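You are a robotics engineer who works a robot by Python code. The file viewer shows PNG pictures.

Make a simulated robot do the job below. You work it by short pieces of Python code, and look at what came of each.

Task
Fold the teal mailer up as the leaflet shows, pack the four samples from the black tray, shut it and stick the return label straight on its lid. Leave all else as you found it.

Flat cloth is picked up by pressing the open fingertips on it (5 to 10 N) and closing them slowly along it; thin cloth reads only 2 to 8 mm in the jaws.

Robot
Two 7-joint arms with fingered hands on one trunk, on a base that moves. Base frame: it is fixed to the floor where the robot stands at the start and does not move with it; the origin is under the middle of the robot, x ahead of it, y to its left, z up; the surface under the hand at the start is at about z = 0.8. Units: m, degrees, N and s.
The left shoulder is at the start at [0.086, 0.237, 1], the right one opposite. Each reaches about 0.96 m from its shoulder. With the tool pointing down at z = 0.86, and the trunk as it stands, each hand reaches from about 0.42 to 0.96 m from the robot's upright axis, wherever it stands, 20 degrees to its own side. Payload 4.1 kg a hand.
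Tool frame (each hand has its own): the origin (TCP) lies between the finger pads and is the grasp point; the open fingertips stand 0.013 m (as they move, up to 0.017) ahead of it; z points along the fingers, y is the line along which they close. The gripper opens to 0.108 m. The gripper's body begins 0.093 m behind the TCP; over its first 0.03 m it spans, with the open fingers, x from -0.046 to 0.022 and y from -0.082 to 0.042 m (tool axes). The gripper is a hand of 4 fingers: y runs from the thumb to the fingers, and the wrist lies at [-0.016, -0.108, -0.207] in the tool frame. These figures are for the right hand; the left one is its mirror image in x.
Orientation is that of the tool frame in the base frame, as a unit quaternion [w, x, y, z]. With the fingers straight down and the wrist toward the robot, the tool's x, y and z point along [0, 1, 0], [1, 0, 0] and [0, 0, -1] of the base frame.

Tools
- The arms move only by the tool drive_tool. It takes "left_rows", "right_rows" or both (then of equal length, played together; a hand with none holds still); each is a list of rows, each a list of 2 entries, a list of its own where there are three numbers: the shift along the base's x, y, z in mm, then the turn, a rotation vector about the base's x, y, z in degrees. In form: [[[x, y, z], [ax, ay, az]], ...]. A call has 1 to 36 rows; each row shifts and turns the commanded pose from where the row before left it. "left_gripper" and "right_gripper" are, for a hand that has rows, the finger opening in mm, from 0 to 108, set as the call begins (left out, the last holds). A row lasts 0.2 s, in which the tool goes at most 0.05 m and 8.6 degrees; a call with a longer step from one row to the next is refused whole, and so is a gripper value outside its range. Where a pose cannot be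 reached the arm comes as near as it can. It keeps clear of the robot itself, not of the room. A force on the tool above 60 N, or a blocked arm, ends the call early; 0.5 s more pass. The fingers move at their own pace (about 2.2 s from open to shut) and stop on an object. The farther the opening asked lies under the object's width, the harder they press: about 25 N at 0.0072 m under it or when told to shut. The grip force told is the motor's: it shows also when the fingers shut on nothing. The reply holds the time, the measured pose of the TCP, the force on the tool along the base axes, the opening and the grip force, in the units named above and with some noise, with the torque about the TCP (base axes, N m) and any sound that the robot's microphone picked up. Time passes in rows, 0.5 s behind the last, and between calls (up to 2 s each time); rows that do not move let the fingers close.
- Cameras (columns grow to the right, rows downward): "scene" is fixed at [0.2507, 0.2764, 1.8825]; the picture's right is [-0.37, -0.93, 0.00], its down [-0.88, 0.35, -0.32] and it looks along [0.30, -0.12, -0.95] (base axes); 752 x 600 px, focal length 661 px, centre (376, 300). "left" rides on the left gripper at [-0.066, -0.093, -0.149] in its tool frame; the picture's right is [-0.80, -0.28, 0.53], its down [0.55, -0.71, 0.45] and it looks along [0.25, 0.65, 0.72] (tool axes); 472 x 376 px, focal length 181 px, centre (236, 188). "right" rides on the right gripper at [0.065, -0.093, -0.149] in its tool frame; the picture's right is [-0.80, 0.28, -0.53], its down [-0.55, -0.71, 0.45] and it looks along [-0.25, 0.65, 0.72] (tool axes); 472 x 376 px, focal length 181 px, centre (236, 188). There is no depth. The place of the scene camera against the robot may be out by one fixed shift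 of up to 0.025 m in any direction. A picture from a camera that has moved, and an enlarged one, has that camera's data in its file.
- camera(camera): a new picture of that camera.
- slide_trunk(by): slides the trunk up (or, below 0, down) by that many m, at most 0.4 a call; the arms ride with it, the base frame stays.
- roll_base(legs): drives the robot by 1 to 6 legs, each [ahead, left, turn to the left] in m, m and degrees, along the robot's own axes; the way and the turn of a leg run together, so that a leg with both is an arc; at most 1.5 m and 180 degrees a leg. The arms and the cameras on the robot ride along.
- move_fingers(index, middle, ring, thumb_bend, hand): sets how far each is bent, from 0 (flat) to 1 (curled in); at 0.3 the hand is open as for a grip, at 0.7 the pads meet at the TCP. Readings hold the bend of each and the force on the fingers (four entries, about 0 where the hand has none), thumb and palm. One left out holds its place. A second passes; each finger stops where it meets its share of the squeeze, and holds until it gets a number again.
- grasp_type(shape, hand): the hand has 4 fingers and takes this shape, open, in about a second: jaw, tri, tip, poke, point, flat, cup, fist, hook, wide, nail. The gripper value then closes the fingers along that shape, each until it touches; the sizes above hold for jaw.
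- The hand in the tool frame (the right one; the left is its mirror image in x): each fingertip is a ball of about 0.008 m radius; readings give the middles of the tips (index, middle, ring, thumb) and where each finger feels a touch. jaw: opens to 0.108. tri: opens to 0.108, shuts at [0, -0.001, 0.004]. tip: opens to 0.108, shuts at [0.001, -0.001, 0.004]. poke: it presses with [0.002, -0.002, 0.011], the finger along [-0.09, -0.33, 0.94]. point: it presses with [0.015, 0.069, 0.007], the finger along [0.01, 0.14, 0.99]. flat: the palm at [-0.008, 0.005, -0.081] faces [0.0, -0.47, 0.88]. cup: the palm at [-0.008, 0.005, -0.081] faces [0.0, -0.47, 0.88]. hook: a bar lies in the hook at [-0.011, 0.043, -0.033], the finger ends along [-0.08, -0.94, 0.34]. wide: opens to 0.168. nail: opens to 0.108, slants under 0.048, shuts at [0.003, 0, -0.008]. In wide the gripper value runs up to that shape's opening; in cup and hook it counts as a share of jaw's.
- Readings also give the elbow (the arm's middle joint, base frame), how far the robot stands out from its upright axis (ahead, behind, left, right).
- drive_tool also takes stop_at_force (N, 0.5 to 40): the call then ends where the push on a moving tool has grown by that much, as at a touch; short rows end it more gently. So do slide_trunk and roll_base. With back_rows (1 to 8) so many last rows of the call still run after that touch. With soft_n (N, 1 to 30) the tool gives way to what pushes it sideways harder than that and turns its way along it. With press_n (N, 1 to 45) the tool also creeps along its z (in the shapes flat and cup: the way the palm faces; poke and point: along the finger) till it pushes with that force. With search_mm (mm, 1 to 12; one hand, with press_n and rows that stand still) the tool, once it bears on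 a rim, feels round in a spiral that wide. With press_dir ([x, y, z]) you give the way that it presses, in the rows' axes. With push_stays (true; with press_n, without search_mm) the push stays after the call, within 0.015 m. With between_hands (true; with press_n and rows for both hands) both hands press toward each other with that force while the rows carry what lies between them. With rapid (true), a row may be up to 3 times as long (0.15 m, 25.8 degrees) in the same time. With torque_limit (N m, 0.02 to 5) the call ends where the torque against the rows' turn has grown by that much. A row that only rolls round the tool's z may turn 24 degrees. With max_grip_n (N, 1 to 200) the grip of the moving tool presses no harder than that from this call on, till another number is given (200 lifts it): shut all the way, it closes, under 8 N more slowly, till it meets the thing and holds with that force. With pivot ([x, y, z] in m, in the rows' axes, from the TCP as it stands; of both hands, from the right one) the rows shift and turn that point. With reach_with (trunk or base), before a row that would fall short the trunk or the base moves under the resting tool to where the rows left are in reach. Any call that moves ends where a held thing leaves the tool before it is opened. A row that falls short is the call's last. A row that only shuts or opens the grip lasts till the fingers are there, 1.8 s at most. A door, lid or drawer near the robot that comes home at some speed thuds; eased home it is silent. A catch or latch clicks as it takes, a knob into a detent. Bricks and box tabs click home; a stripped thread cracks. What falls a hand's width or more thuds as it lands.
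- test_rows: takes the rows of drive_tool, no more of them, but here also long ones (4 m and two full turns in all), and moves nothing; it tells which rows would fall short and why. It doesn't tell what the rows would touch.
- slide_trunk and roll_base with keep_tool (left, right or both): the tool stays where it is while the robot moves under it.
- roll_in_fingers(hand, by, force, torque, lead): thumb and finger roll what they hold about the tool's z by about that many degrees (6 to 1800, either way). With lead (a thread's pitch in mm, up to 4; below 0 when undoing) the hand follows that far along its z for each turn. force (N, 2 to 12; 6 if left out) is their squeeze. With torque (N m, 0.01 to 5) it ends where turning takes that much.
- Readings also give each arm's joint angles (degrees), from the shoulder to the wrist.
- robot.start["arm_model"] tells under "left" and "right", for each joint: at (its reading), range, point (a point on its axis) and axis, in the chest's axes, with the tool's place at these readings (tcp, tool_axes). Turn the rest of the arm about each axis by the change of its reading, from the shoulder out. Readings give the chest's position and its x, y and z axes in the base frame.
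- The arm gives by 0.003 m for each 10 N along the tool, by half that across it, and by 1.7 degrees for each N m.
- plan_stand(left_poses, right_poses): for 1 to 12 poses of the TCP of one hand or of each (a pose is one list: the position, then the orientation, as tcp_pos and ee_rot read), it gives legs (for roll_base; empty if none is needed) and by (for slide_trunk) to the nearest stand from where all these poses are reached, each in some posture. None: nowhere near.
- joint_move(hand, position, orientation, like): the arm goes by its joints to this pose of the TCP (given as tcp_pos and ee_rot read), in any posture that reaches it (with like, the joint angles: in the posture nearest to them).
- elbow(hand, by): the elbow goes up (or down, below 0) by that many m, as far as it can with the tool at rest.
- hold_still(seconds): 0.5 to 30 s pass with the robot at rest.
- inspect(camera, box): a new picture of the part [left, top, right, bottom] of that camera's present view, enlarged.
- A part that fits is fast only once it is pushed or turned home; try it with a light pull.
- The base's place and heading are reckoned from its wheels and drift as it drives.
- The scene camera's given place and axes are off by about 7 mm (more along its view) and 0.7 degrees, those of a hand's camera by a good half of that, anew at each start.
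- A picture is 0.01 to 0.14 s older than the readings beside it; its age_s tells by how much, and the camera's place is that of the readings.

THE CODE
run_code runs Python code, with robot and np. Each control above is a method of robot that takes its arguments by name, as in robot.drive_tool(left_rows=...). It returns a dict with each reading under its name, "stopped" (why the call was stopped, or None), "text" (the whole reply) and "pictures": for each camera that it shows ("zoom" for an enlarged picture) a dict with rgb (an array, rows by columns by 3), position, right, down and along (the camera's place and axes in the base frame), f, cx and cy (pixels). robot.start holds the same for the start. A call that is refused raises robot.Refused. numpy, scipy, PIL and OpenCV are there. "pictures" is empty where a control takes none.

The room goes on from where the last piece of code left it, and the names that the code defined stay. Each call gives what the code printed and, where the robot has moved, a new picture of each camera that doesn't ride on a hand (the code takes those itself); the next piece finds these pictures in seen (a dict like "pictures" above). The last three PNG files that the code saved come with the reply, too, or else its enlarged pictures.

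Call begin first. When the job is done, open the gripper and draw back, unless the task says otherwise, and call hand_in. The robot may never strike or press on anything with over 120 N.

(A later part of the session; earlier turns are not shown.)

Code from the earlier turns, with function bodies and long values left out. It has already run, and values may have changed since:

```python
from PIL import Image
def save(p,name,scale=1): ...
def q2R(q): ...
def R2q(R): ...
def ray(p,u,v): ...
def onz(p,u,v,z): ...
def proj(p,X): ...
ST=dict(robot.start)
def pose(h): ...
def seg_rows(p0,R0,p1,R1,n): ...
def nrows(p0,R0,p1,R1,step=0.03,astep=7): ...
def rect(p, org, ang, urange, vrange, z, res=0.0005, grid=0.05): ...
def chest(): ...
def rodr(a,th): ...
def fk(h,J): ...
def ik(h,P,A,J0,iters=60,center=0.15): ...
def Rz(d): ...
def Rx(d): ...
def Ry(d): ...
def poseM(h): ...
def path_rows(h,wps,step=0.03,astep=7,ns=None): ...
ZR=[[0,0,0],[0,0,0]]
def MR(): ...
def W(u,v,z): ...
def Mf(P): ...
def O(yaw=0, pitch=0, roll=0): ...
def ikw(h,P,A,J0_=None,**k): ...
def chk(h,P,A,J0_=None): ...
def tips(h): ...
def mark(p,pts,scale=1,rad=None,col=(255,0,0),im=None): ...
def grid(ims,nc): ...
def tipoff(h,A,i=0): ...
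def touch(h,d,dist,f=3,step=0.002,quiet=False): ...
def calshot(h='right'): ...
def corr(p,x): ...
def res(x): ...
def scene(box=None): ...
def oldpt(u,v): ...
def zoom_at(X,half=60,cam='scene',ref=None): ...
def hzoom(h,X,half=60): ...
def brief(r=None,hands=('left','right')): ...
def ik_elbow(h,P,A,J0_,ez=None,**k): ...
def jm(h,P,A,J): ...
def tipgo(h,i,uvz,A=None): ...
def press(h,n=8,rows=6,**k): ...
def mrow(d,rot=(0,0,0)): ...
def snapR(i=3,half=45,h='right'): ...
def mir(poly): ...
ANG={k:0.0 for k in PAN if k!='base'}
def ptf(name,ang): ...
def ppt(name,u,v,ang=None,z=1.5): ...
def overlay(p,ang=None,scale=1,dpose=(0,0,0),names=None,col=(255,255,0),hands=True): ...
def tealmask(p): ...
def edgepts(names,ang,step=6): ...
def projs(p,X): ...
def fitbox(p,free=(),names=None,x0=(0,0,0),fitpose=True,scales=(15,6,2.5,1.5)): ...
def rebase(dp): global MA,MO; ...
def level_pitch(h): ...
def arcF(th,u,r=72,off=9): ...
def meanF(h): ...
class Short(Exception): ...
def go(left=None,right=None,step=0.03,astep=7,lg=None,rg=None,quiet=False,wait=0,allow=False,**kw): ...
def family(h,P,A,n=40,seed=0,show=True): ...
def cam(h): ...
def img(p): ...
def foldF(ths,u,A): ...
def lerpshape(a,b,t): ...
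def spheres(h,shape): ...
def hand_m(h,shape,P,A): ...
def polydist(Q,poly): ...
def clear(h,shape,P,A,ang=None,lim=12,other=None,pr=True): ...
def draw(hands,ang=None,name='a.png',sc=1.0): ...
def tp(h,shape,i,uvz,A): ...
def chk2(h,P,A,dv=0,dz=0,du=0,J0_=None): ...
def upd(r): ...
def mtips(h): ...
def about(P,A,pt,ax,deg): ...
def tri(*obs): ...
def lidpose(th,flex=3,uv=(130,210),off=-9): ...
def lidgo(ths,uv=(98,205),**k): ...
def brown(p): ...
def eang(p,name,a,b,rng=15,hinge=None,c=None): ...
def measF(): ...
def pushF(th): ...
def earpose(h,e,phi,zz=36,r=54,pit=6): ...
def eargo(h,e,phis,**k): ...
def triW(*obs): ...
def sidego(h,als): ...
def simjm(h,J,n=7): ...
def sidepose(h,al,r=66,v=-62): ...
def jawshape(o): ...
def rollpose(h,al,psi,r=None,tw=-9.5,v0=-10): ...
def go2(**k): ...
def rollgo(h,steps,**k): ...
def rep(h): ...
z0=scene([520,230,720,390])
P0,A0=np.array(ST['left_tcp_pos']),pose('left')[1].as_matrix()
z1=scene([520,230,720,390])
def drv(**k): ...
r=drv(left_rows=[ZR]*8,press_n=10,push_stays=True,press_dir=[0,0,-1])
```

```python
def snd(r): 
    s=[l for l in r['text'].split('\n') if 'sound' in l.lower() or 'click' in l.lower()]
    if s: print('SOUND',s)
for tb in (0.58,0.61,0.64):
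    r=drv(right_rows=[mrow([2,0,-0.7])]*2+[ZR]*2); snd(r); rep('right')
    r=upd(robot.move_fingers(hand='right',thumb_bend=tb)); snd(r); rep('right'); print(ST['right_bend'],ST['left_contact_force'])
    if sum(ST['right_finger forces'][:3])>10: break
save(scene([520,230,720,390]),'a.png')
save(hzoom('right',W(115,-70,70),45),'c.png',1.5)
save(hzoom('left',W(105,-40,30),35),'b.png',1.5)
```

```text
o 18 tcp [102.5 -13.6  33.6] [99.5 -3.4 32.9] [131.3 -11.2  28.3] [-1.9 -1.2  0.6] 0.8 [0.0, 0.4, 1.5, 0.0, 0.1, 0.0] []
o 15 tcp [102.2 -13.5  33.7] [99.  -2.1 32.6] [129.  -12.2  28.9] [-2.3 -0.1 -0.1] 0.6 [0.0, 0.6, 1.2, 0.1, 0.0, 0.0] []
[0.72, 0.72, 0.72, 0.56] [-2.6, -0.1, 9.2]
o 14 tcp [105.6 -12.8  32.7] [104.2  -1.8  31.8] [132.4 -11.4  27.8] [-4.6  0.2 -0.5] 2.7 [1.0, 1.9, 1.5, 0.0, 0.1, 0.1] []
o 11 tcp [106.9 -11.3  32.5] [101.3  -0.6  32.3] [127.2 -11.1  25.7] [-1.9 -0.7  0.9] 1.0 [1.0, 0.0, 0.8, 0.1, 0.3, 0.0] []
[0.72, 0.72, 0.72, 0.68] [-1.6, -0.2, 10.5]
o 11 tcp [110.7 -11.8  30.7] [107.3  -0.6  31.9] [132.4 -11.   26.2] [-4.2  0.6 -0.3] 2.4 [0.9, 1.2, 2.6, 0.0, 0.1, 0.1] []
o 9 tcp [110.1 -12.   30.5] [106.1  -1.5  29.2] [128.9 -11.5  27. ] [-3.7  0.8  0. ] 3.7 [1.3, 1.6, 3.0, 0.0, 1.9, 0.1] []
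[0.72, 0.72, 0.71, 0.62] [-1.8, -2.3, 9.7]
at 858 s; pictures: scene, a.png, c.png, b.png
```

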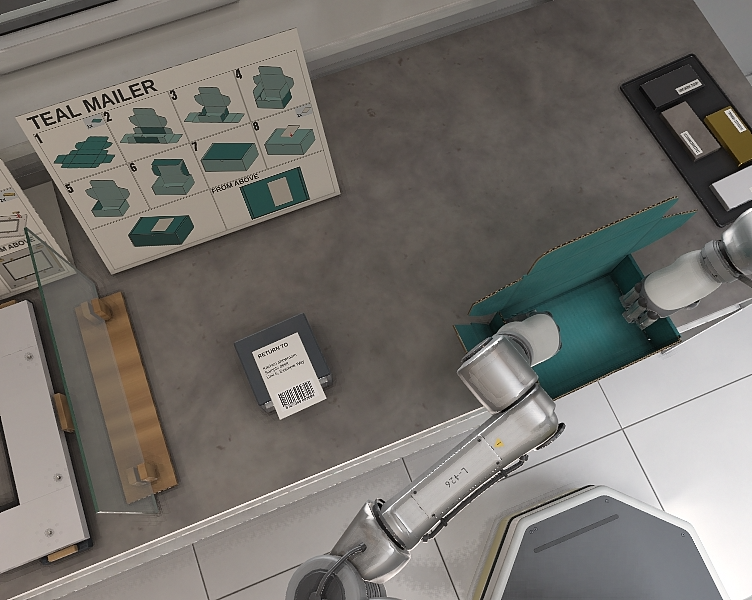

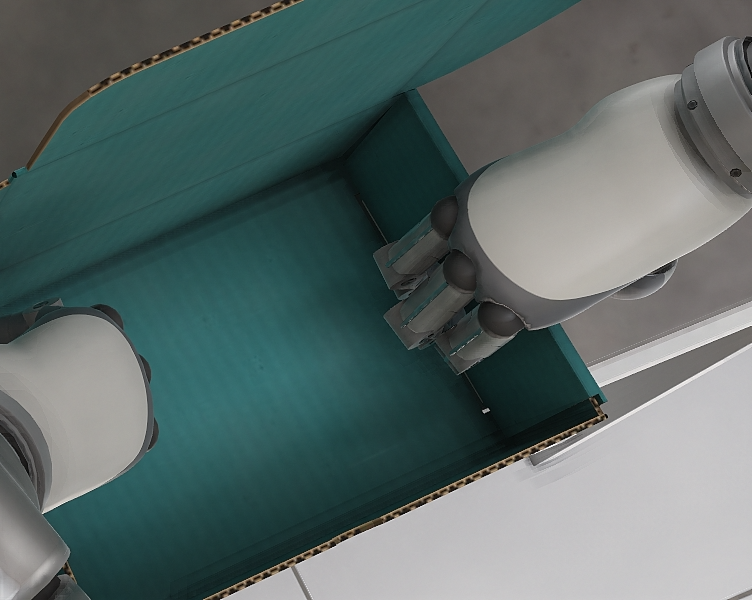

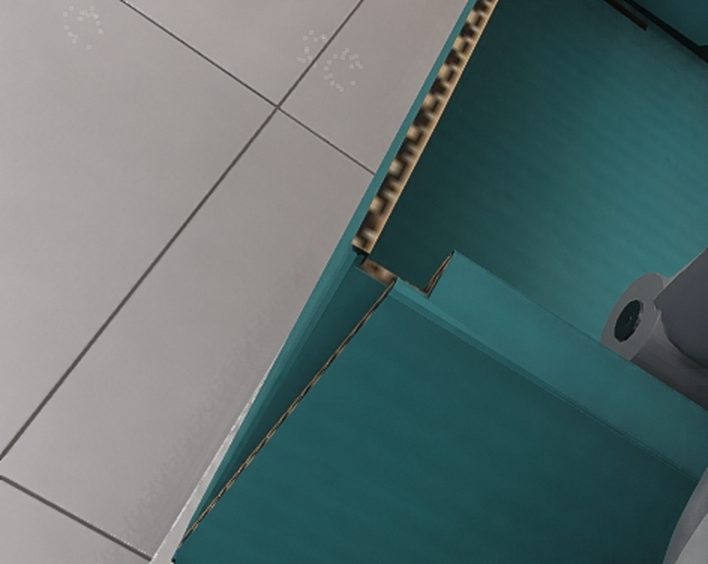

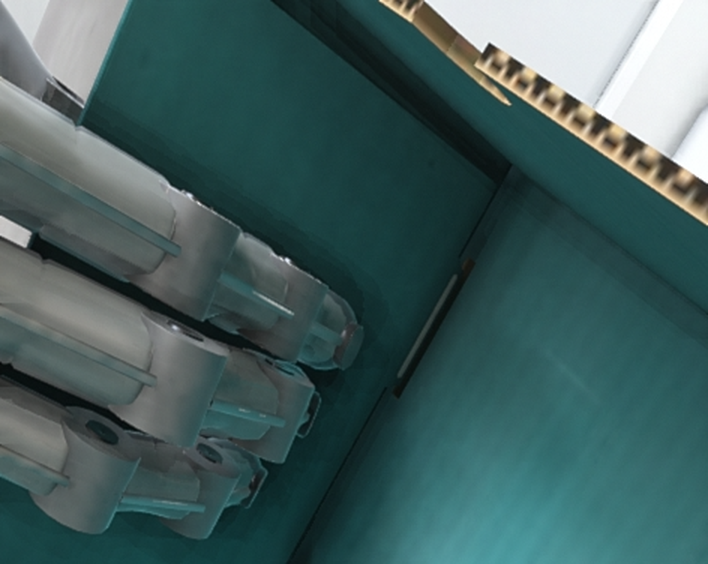

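```python
r=drv(right_rows=[mrow([2.2,0,0])]*3+[ZR]*5,right_gripper=0,max_grip_n=18); rep('right'); brief(r)
print(r['text'])
save(scene([560,250,690,360]),'a.png')
save(hzoom('left',W(112,-40,10),30),'b.png',1.5)
```

```text
o 3 tcp [114.3 -11.   30.8] [110.7  -0.7  27.9] [131.9 -11.3  27. ] [-7.7  2.6 -0.2] 18.0 [13.9, 7.3, 3.4, 0.0, 16.2, 0.0] []
L tcp [-112.4   30.1   55.3] F [ 3.  -2.   9.8] op 0.0004 g 21.8 ff [9.4, 9.1, 5.2, 0.0, 20.2, 0.1] J [41, 52, -46, 129, 60, -65, -23] el [0.17 0.37 0.98]
R tcp [114.3 -11.   30.8] F [-7.1  1.   1. ] op 0.0033 g 18.0 ff [13.9, 7.3, 3.4, 0.0, 16.2, 0.0] J [40, 50, -42, 121, 85, -68, -26] el [ 0.16 -0.62  0.98]
time: 859.7
left_tcp_pos: [0.4144, -0.0154, 0.8553]
left_ee_rot: [-0.027, 0.981, -0.006, 0.191]
left_contact_force: [-2.3, -3.5, 11.1]
left_mean force: [-2.08, -3.02, 9.8]
left_still pressing with: 10
left_torque: [0.02, -0.07, -0.14]
left_opening: 0.0004
left_gripper_force: 21.8
left_shape: jaw
left_bend: [0.71, 0.71, 0.71, 0.68]
left_finger forces: [9.4, 9.1, 5.2, 0.0, 20.2, 0.1]
left_fingertips: [[-0.0081, 0.0049, 0.0028], [0.0088, 0.004, 0.0045], [0.0273, 0.0042, -0.0007], [-0.0014, -0.0086, 0.0016]]
left_touch: [[-0.0088, 0.0, 0.003], [0.0089, -0.0014, 0.004], [0.0278, -0.0018, 0.001], [-0.0005, -0.0027, 0.0012]]
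left_joint angles: [40.6, 52.1, -46.0, 129.3, 59.7, -65.1, -22.8]
left_elbow: [0.1694, 0.3667, 0.9841]
right_tcp_pos: [0.3708, -0.2416, 0.8308]
right_ee_rot: [-0.002, 0.008, 0.999, 0.035]
right_contact_force: [2.7, 7.7, -0.2]
right_mean force: [1.09, 7.13, 1.01]
right_torque: [-0.02, -0.01, 0.01]
right_opening: 0.0033
right_gripper_force: 18.0
right_shape: jaw
right_bend: [0.71, 0.71, 0.71, 0.63]
right_finger forces: [13.9, 7.3, 3.4, 0.0, 16.2, 0.0]
right_fingertips: [[0.0135, 0.0022, 0.003], [-0.0103, 0.0035, 0.0031], [-0.0275, 0.0055, 0.0], [0.0002, -0.0178, 0.0026]]
right_touch: [[0.013, -0.0028, 0.0029], [-0.0111, -0.0022, 0.0027], [-0.0287, -0.0012, -0.0016], [0.0008, -0.012, 0.003]]
right_joint angles: [40.5, 49.9, -42.1, 121.2, 84.8, -67.7, -25.8]
right_elbow: [0.1608, -0.623, 0.9762]
right joints allow a turn about the tool's z of: [110.0, -180.0]
trunk travel left (down, up): [-0.65, 0.29]
robot x, y, heading: [-0.1485, -0.1264, -0.9]
stands out: [0.598, 0.289, 0.577, 0.568]
chest position: [-0.1473, -0.126, 1.1436]
chest axes: [[0.9998, -0.0171, -0.0027], [0.0171, 0.9999, -0.0004], [0.0027, 0.0004, 1.0]]
at 860 s; pictures: scene, a.png, b.png
```

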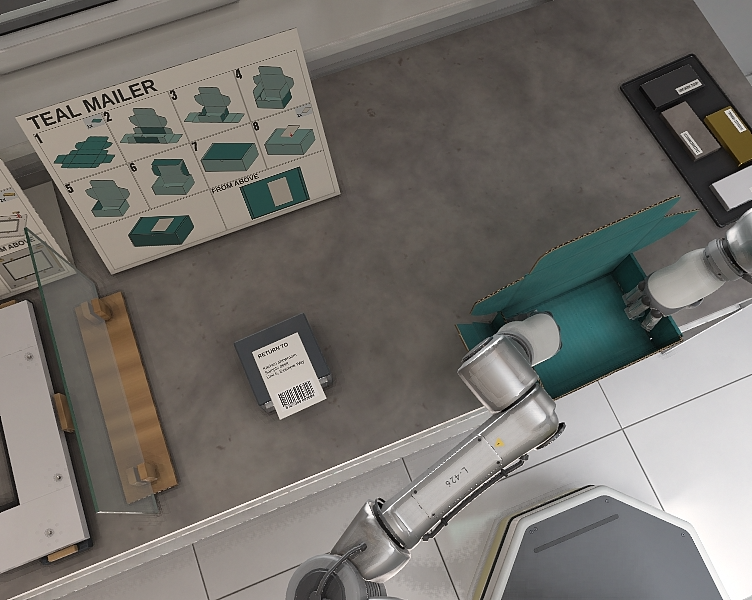

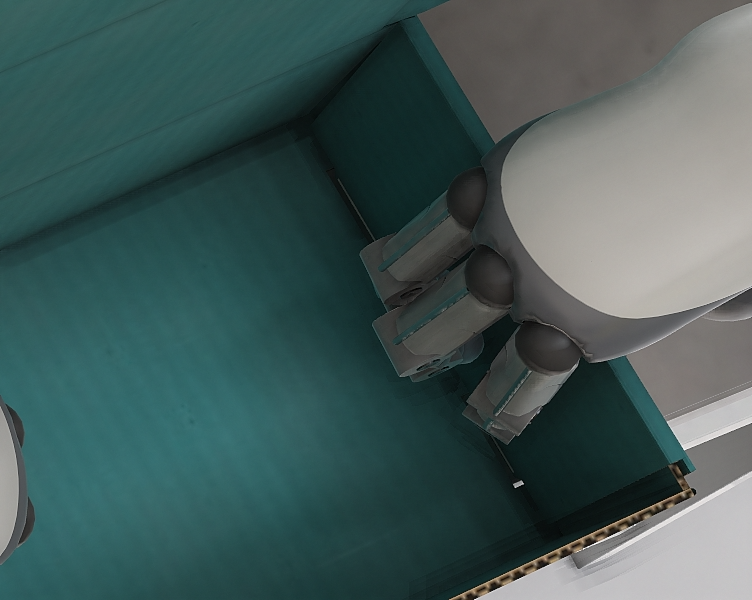

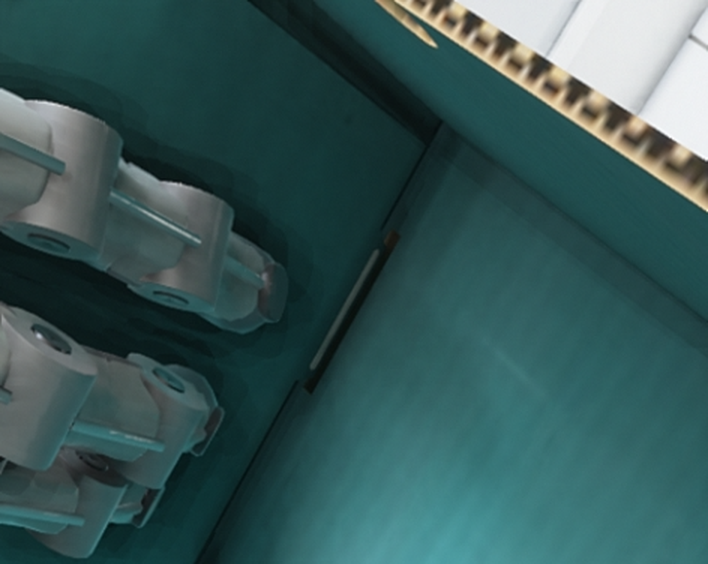

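```python
_upd0=upd
KNOWN=('left_','right_','time','trunk travel','robot x','stands out','chest','at ','left joints','right joints','stopped in')
def upd(r):
    _upd0(r)
    ex=[l for l in r.get('text','').split('\n') if l and not l.startswith(KNOWN)]
    if ex: print('   [[',' | '.join(ex),']]')
    return r
r=drv(right_rows=[mrow([0.5,0,0])]*2+[ZR]*5,right_gripper=40); rep('right')
r=drv(right_rows=[mrow([0,0,10])]*3+[ZR]*2); rep('right')
save(scene([560,250,690,360]),'a.png')
save(hzoom('left',W(112,-40,10),30),'b.png',1.5)
```

```text
o 40 tcp [119.2 -13.6  31. ] [91.6 -2.9 29.1] [147.2 -11.6  25.1] [-0.6  0.1  1.1] 0.1 [0.1, 0.7, 0.1, 0.0, 0.1, 0.0] []
o 40 tcp [119.5 -13.6  60.7] [91.4 -4.2 57.6] [147.5 -11.6  54.8] [0.4 0.1 0.9] 0.0 [0.1, 0.2, 0.1, 0.0, 0.0, 0.1] []
at 865 s; pictures: scene, a.png, b.png
```

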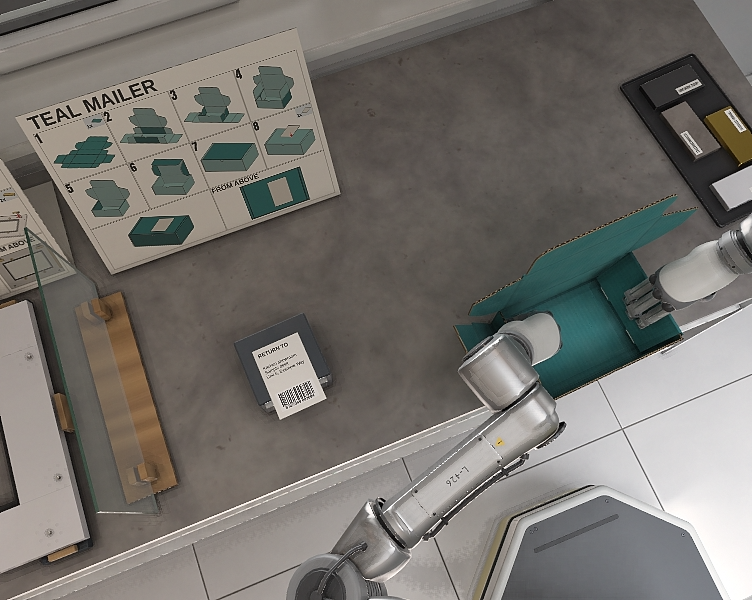

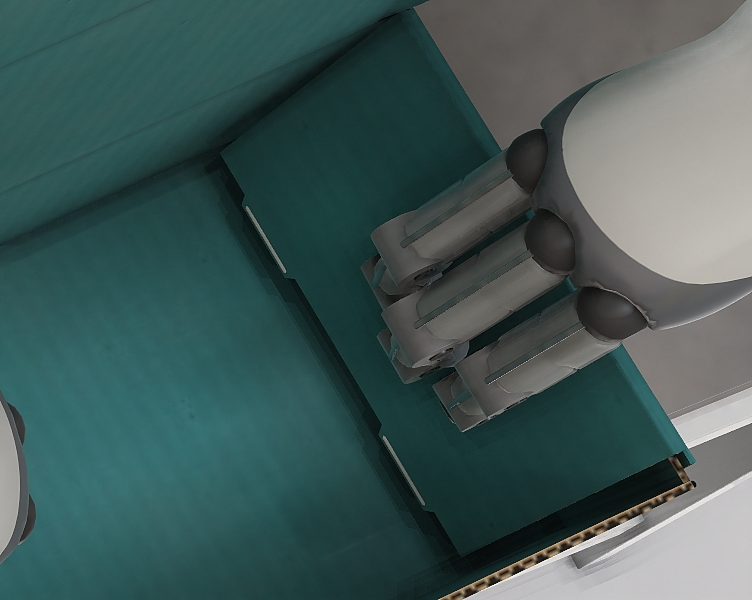

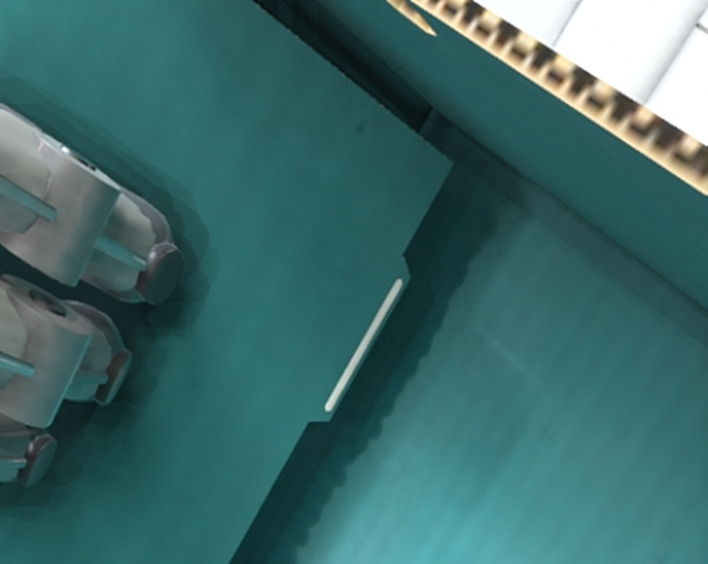

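```python
A=O(91,0,0)
go2(right=(W(110,-9,50),A),rg=50,step=0.004,wait=2,quiet=True); rep('right')
go2(right=(W(112,-9,38),A),step=0.004,quiet=True); rep('right')
go2(right=(W(114,-9,38),A),rg=25,step=0.004,wait=4,quiet=True); rep('right')
go2(right=(W(116.5,-9,38),A),rg=0,max_grip_n=25,step=0.004,wait=6,quiet=True); rep('right')
save(hzoom('left',W(112,-40,10),30),'a.png',1.5)
r=drv(right_rows=[ZR]*10,press_n=14,press_dir=[0,0,-1],push_stays=True); rep('right')
save(hzoom('left',W(112,-40,10),30),'b.png',1.5)
save(hzoom('right',W(115,-70,78),30),'c.png',1.5)
```

```text
o 49 tcp [108.7  -7.5  48.7] [74.8  1.  44.7] [142.1  -3.   46. ] [ 0.  -0.3  0.2] 0.0 [0.0, 0.2, 0.0, 0.0, 0.0, 0.0] []
o 49 tcp [112.5  -8.8  39.3] [78.9  0.7 35.8] [145.9  -4.2  36.6] [ 0.1 -0.3  0.6] 0.0 [0.0, 0.4, 0.0, 0.0, 0.0, 0.0] []
o 25 tcp [117.  -10.3  37. ] [97.3 -0.9 34.7] [127.5 -10.7  37.5] [ 5.2 -1.5  0. ] 11.8 [3.3, 0.1, 0.0, 0.0, 9.0, 0.0] []
o 13 tcp [115.2  -9.5  39. ] [101.7   0.1  36.9] [123.6 -10.1  38.6] [ 3.8 -0.3 -0.3] 24.6 [11.5, 2.7, 1.0, 0.0, 19.4, 0.1] []
o 14 tcp [114.1 -10.4  33.3] [101.1  -1.4  32. ] [123.5 -11.2  32.1] [ 4.3 -4.4 14.2] 25.0 [13.0, 2.2, 0.6, 0.0, 20.9, 0.0] []
at 874 s; pictures: scene, a.png, b.png, c.png
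```

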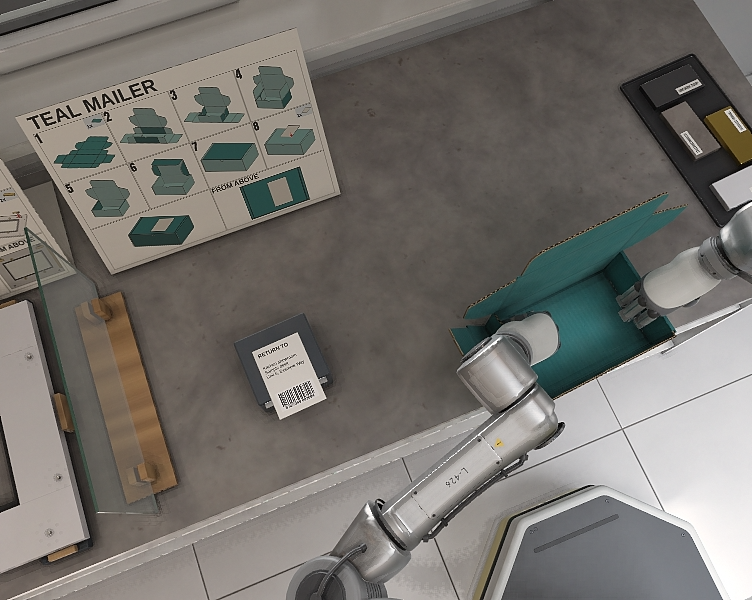

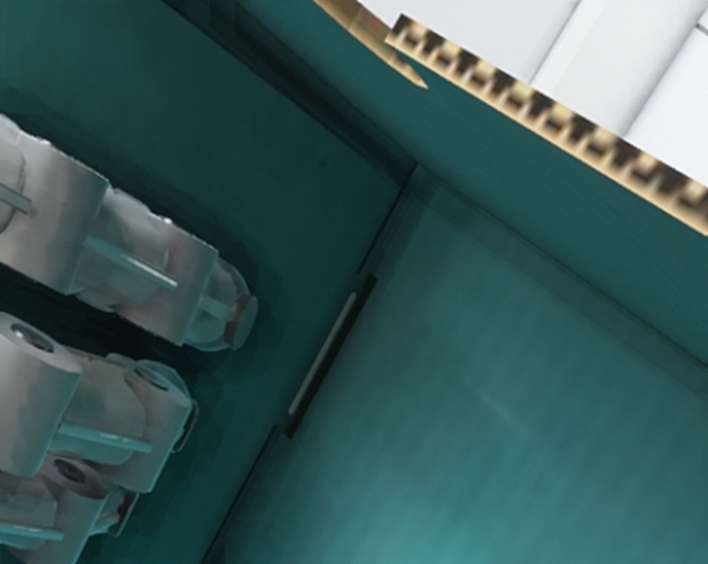

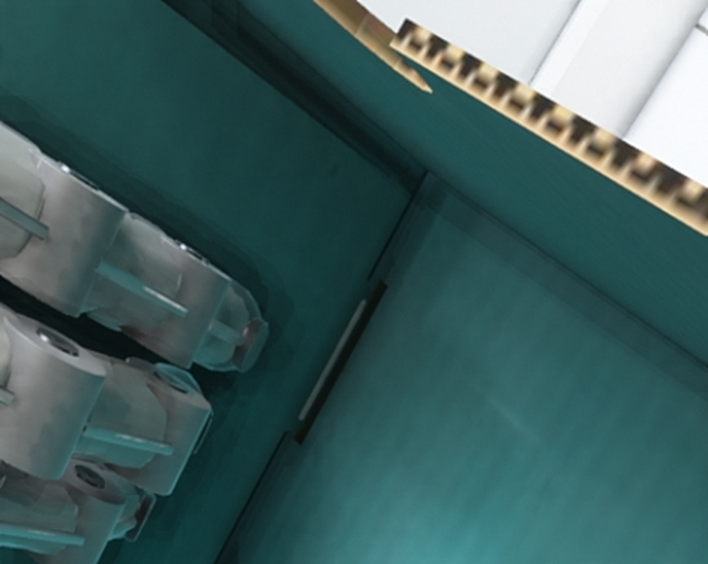

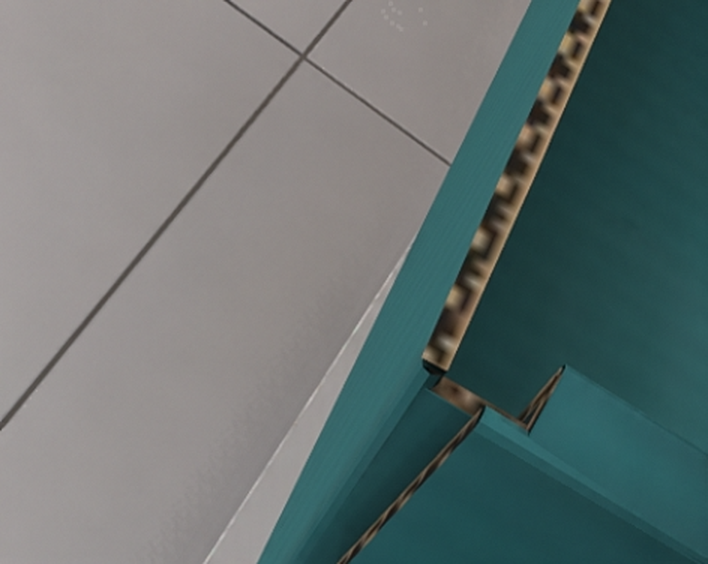

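```python
def bright(p,g=0.5,scale=1,crop=None):
    a=(255*(p['rgb']/255.)**g); a=np.clip((a-np.percentile(a,0.5))/(np.percentile(a,97)-np.percentile(a,0.5))*255,0,255).astype(np.uint8)
    im=Image.fromarray(a)
    if crop: im=im.crop(crop)
    return im.resize((int(im.width*scale),int(im.height*scale)),Image.LANCZOS)
p=hzoom('left',W(112,-30,5),30); bright(p,0.6,4,(100,80,340,320)).save('a.png')
z=scene([580,240,680,360]); print(z['rgb'].shape); bright(z,0.6,1.6).save('b.png')
z=scene([360,120,752,470]); ANG.update(Sr=90,Rr=85,Ir=95,B=90)
x=fitbox(z,free=['F','B','L','Sl','Wl','Wr'],x0=(0,5,4)); print(x.round(1))
overlay(z,dict(zip(['F','B','L','Sl','Wl','Wr'],x[3:])),1.5,x[:3]).save('c.png')
```

```text
(600, 752, 3)
[ -3.2  10.5   5.1  87.7  85.1   6.8  58.9   3.5 -18.5]
at 874 s; pictures: a.png, b.png, c.png
```

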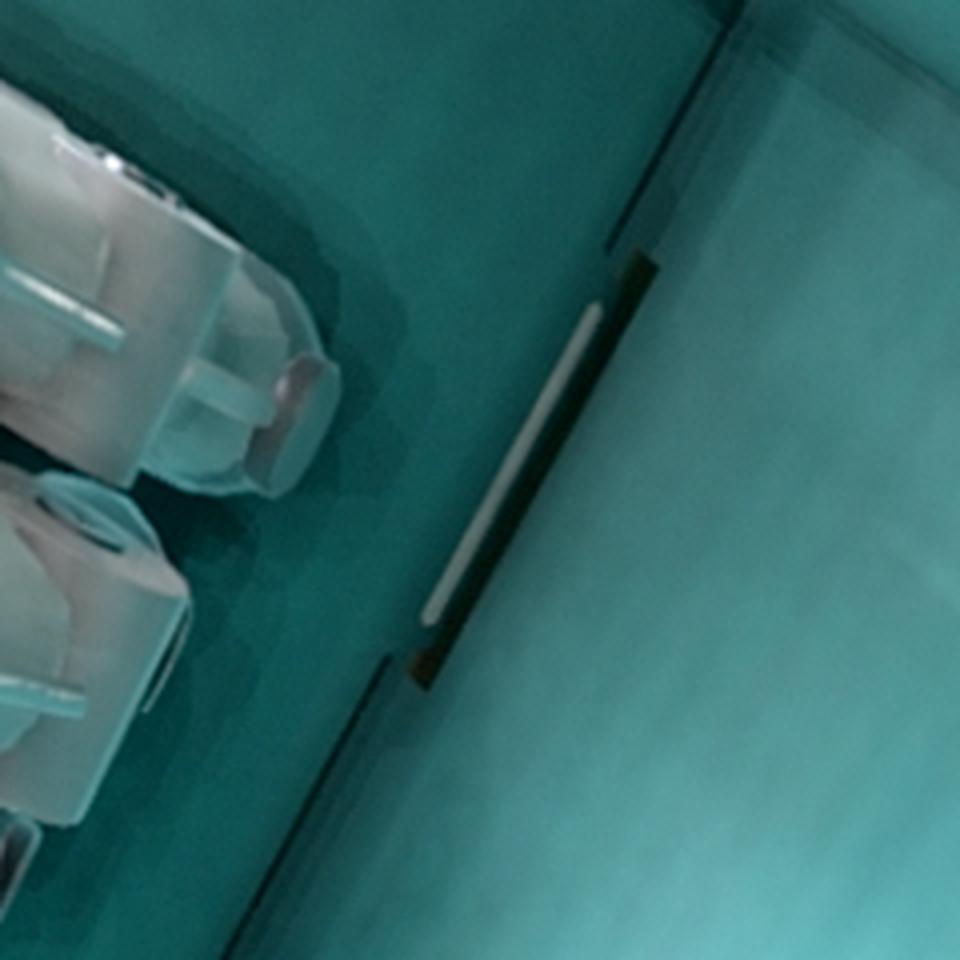

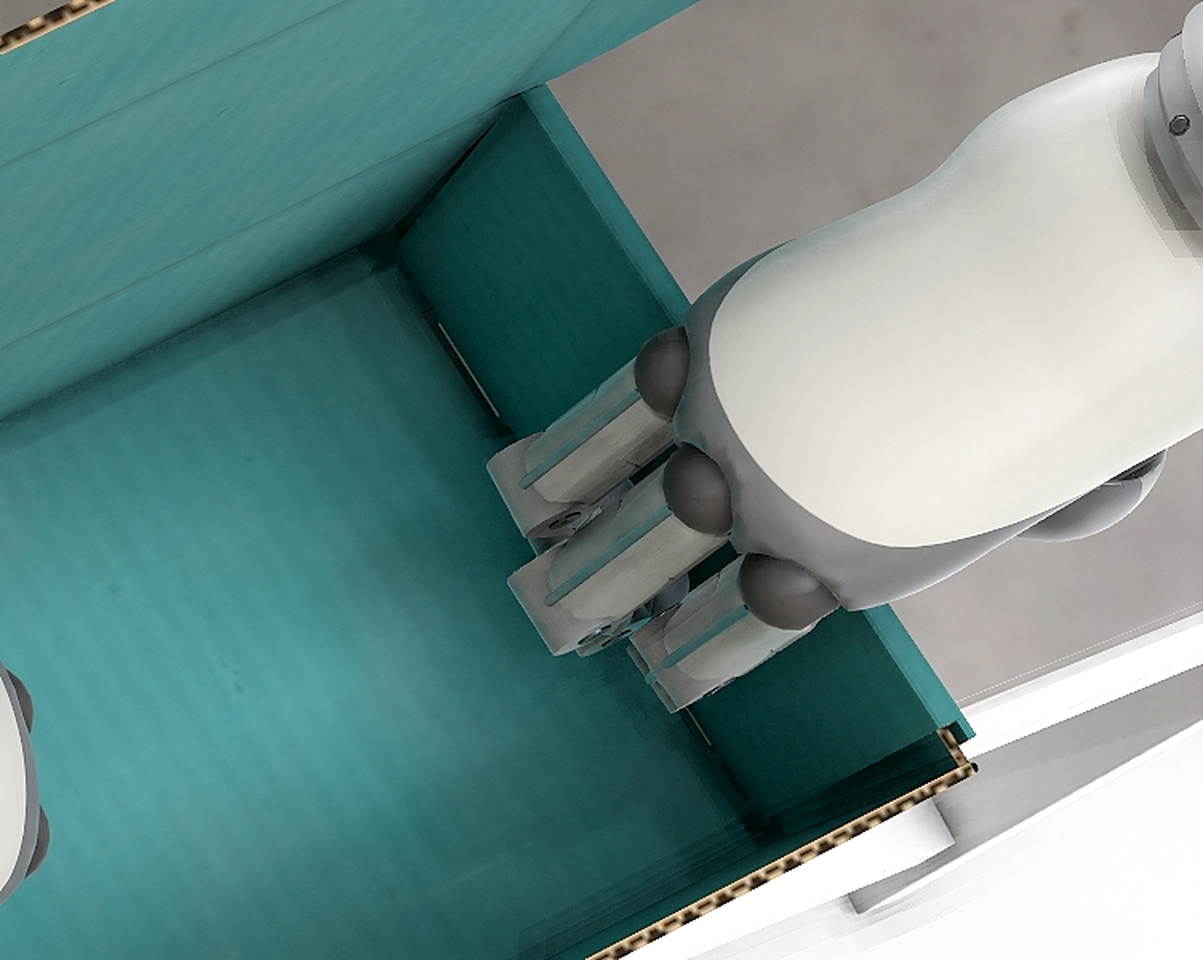

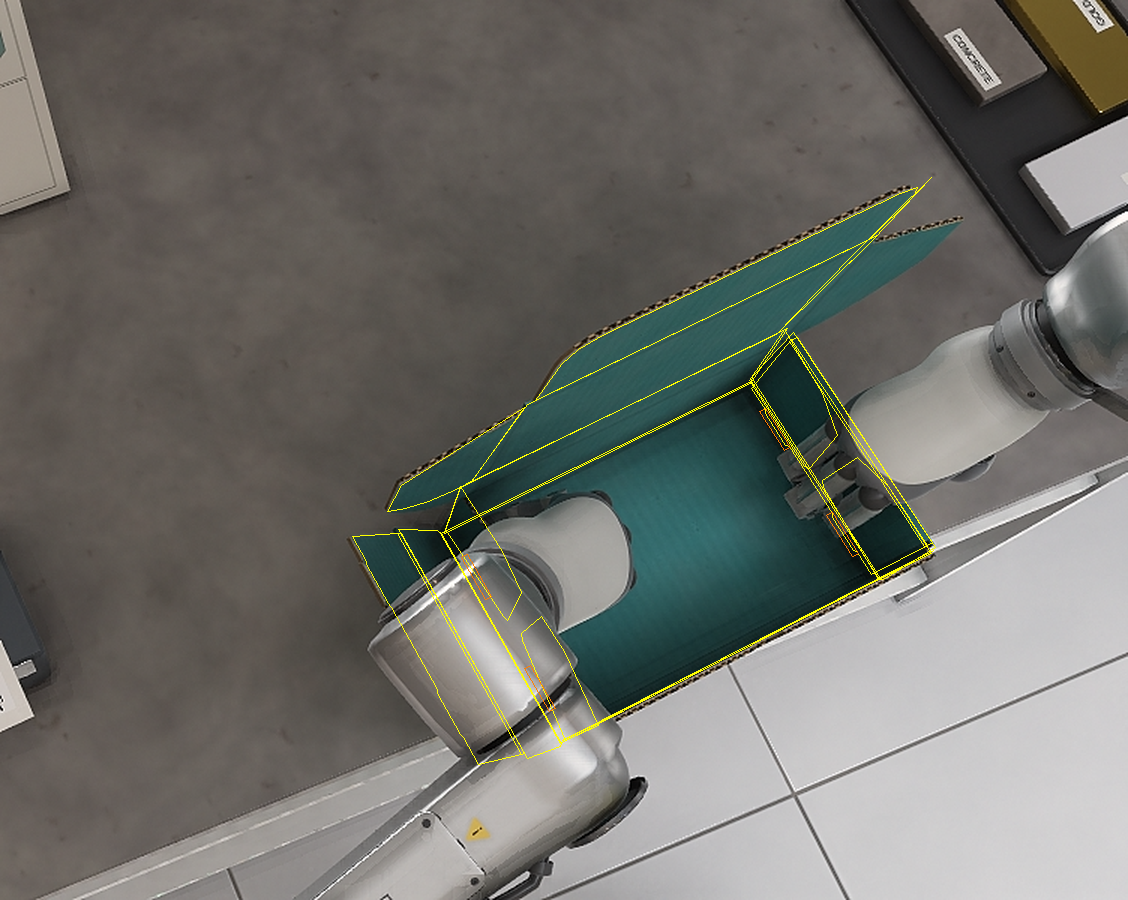

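```python
r=drv(right_rows=[mrow([0,0,1])]*4+[ZR]*2); rep('right')
r=drv(right_rows=[ZR]*5,right_gripper=36); rep('right')
r=drv(right_rows=[mrow([0,0,15])]*6+[ZR]*1); rep('right')
r=drv(right_rows=[mrow([8,0,2])]*5+[ZR]*2,right_gripper=0); rep('right')
z=scene([360,120,752,470]); ANG.update(Sr=90,Rr=55,Ir=100,B=90,L=0.3,Wr=11.4)
x=fitbox(z,free=['F','B','L','Sl'],x0=(-3,10,5),scales=(4,2.5,1.5)); print(x.round(1))
overlay(z,dict(zip(['F','B','L','Sl'],x[3:])),1.5,x[:3]).save('c.png')
z2=scene([570,230,700,370]); overlay(z2,dict(zip(['F','B','L','Sl'],x[3:])),1.3,x[:3],names=['Sr','Rr','Ir']).save('b.png')
```

```text
o 13 tcp [114.2 -10.4  33.8] [101.4  -0.9  31.9] [123.6 -11.2  32.7] [2.6 0.2 5.4] 24.9 [11.5, 3.3, 1.3, 0.1, 18.1, 0.0] []
o 35 tcp [113.7 -10.6  33.6] [87.9 -2.1 30. ] [141.2  -8.1  30.6] [-0.1  1.1  0. ] 0.2 [0.1, 0.4, 0.2, 0.0, 0.0, 0.0] []
o 35 tcp [114.7  -9.7 122.4] [ 89.4   0.1 117.8] [140.2  -7.2 119.7] [-0.6  0.9  0.6] 0.1 [0.0, 0.1, 0.1, 0.0, 0.0, 0.0] []
o 0 tcp [154.   -9.9 132.3] [152.6  -0.2 129.3] [157.3 -11.4 129.9] [0.5 0.  0.7] 25.2 [0.0, 0.0, 0.0, 0.0, 0.0, 0.0] []
[-1.7 10.8  5.4 87.7 84.1  8.2 58.5]
at 883 s; pictures: scene, c.png, b.png
```

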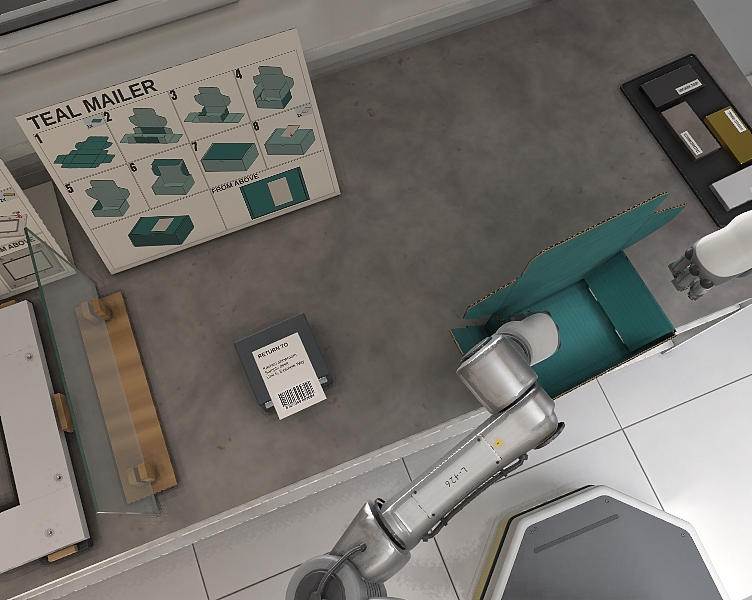

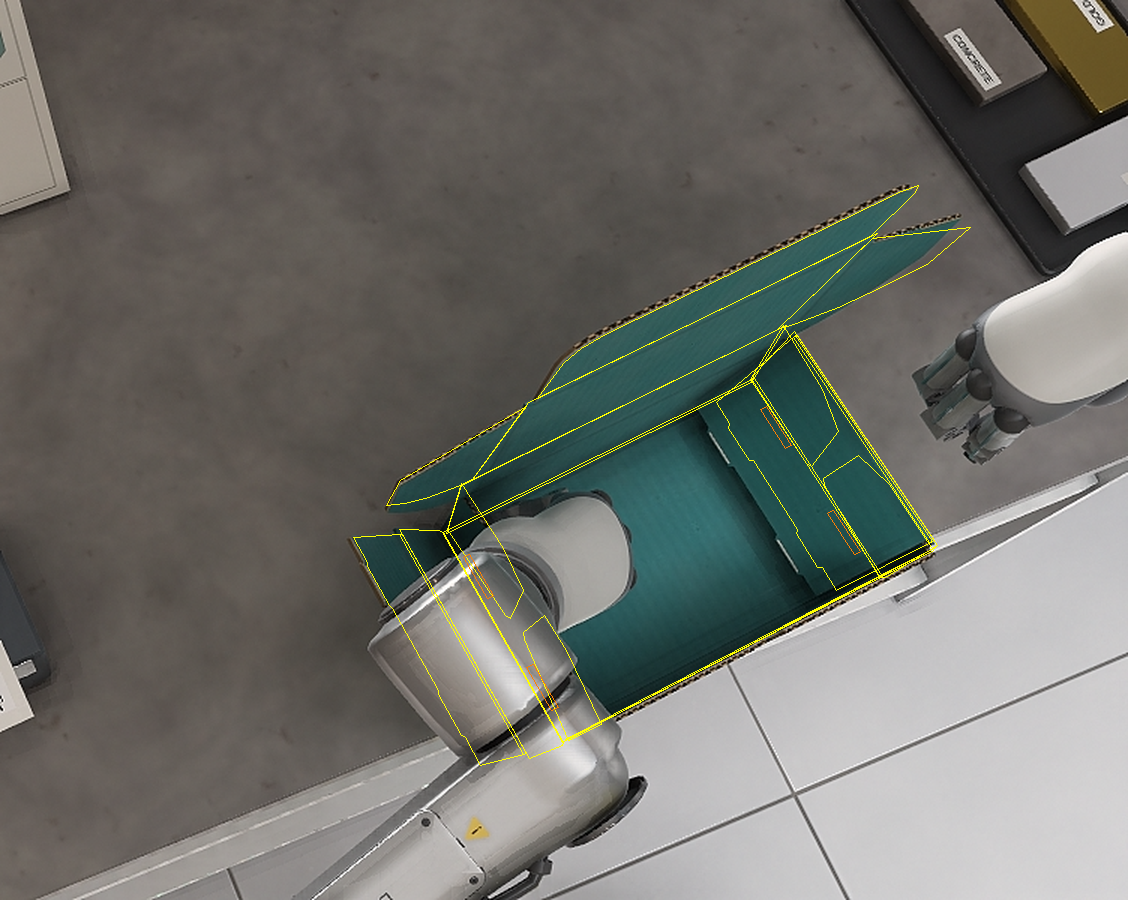

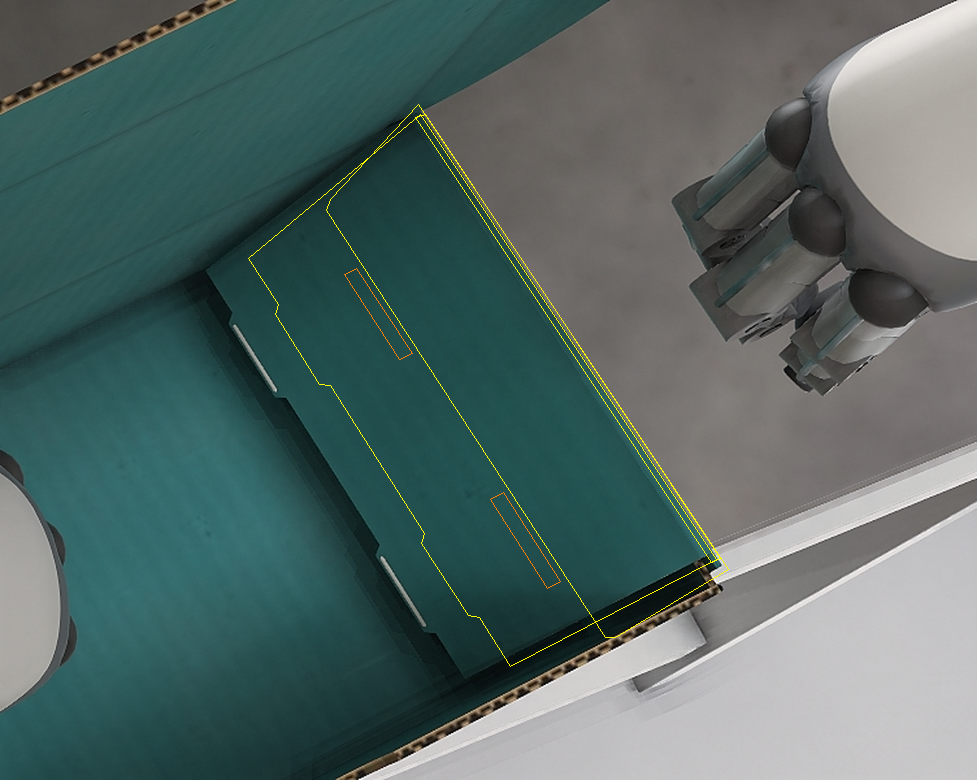

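```python
rebase((-2.5,10.5,5.3)); ANG.update(F=87,B=88,L=3,Sl=58.5,Sr=90,Rr=45,Ir=97,Wr=5)
A=O(90,0,0)
go2(right=(W(116,-8,115),A),step=0.01,wait=2,quiet=True); print(mtips('right'))
t=mtips('right'); off=117-((t[0,0]+t[1,0])/2+t[3,0])/2; print(off)
r=drv(right_rows=[mrow([off,0,-3])]+[ZR]*1)
touch('right',[0,0,-1],0.03,f=4); print(mtips('right'))
save(hzoom('right',W(117,-10,88),40),'a.png',1.5)
save(hzoom('left',W(112,-10,60),45),'b.png',1.5)
```

```text
frame [ 0.3936 -0.125   0.    ] 4.665752673644299
[[108.5 -15.6 110.9]
 [118.5   2.  115.1]
 [111.6  18.9 116. ]
 [115.3 -10.5 115.6]]
2.5999999999999943
STOPPED: stopped in row 9 (right hand): the force on the tool changed by as much as was asked; the commanded pose now l
R tcp [118.2  -8.7 100. ] F [ 0.7 -0.3  0.3] op 0.0 g 20.8 ff [0.0, 0.0, 0.1, 0.0, 0.1, 0.1] J [51, 50, -40, 117, 94, -76, -28] el [ 0.21 -0.61  1.02]
[[114.  -21.1  95. ]
 [121.1   1.3  97.6]
 [116.3  19.5  99.1]
 [116.6 -11.7  99.4]]
at 890 s; pictures: scene, a.png, b.png
```

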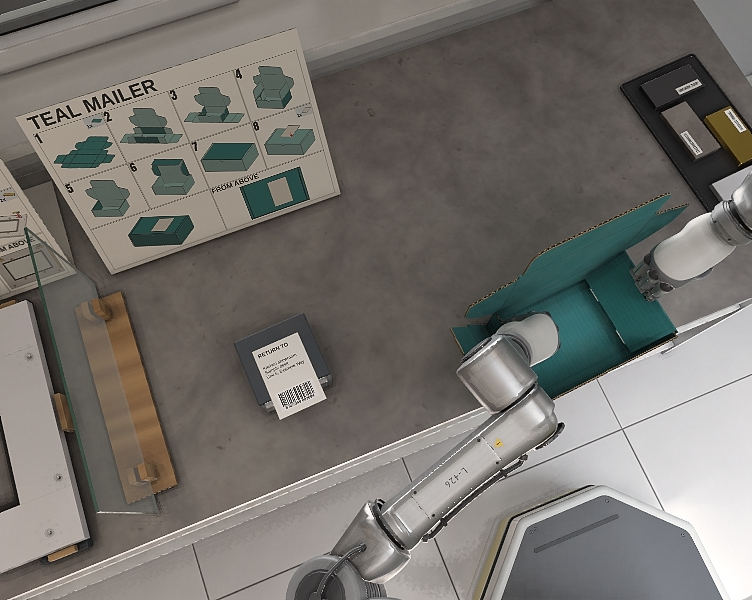

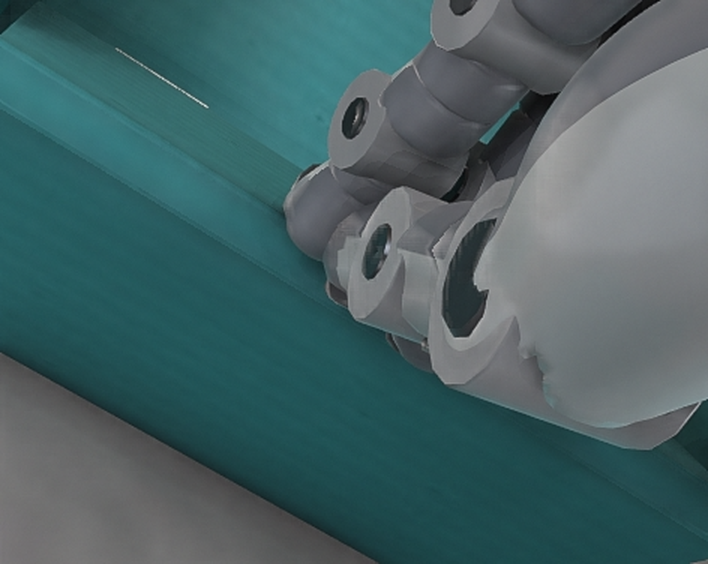

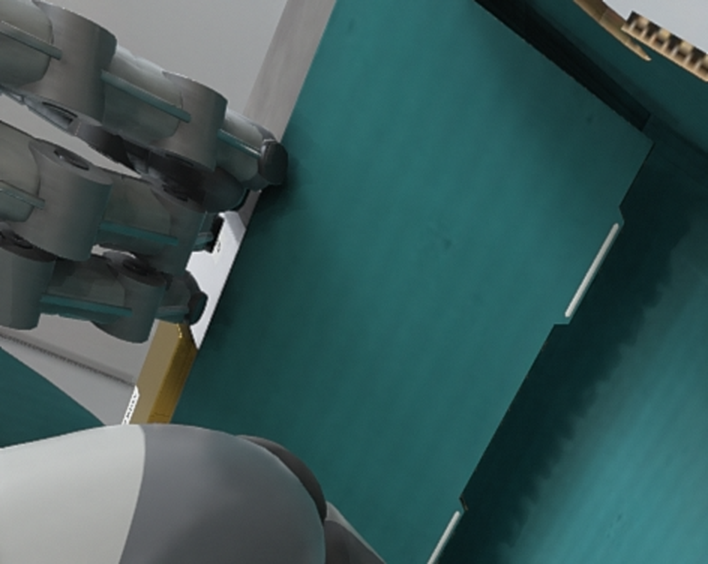

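```python
for n in (12,22):
    r=drv(right_rows=[ZR]*7,press_n=n,press_dir=[0,0,-1],push_stays=True); rep('right'); print(mtips('right').tolist())
    save(hzoom('left',W(112,-10,50),45),'a.png' if n==12 else 'b.png',1.5)
save(hzoom('right',W(117,-30,88),50),'c.png',1.5)
```

```text
o 0 tcp [116.8  -8.6  96.2] [119.6   0.9  95.7] [114.1 -11.3  96. ] [-1.1 -1.3 10.4] 5.2 [0.0, 0.0, 0.0, 0.0, 0.0, 0.1] []
[[108.0, -20.8, 90.3], [119.6, 0.9, 95.7], [116.2, 19.9, 98.0], [114.1, -11.3, 96.0]]
o 0 tcp [116.8  -8.7  96.2] [119.5   0.8  95.7] [112.9 -11.5  97.1] [ 0.8 -2.  21.1] 5.3 [0.0, 0.1, 0.0, 0.0, 32.5, 0.1] []
[[108.0, -20.9, 90.3], [119.5, 0.8, 95.7], [116.1, 19.8, 98.0], [112.9, -11.5, 97.1]]
at 895 s; pictures: scene, a.png, b.png, c.png
```

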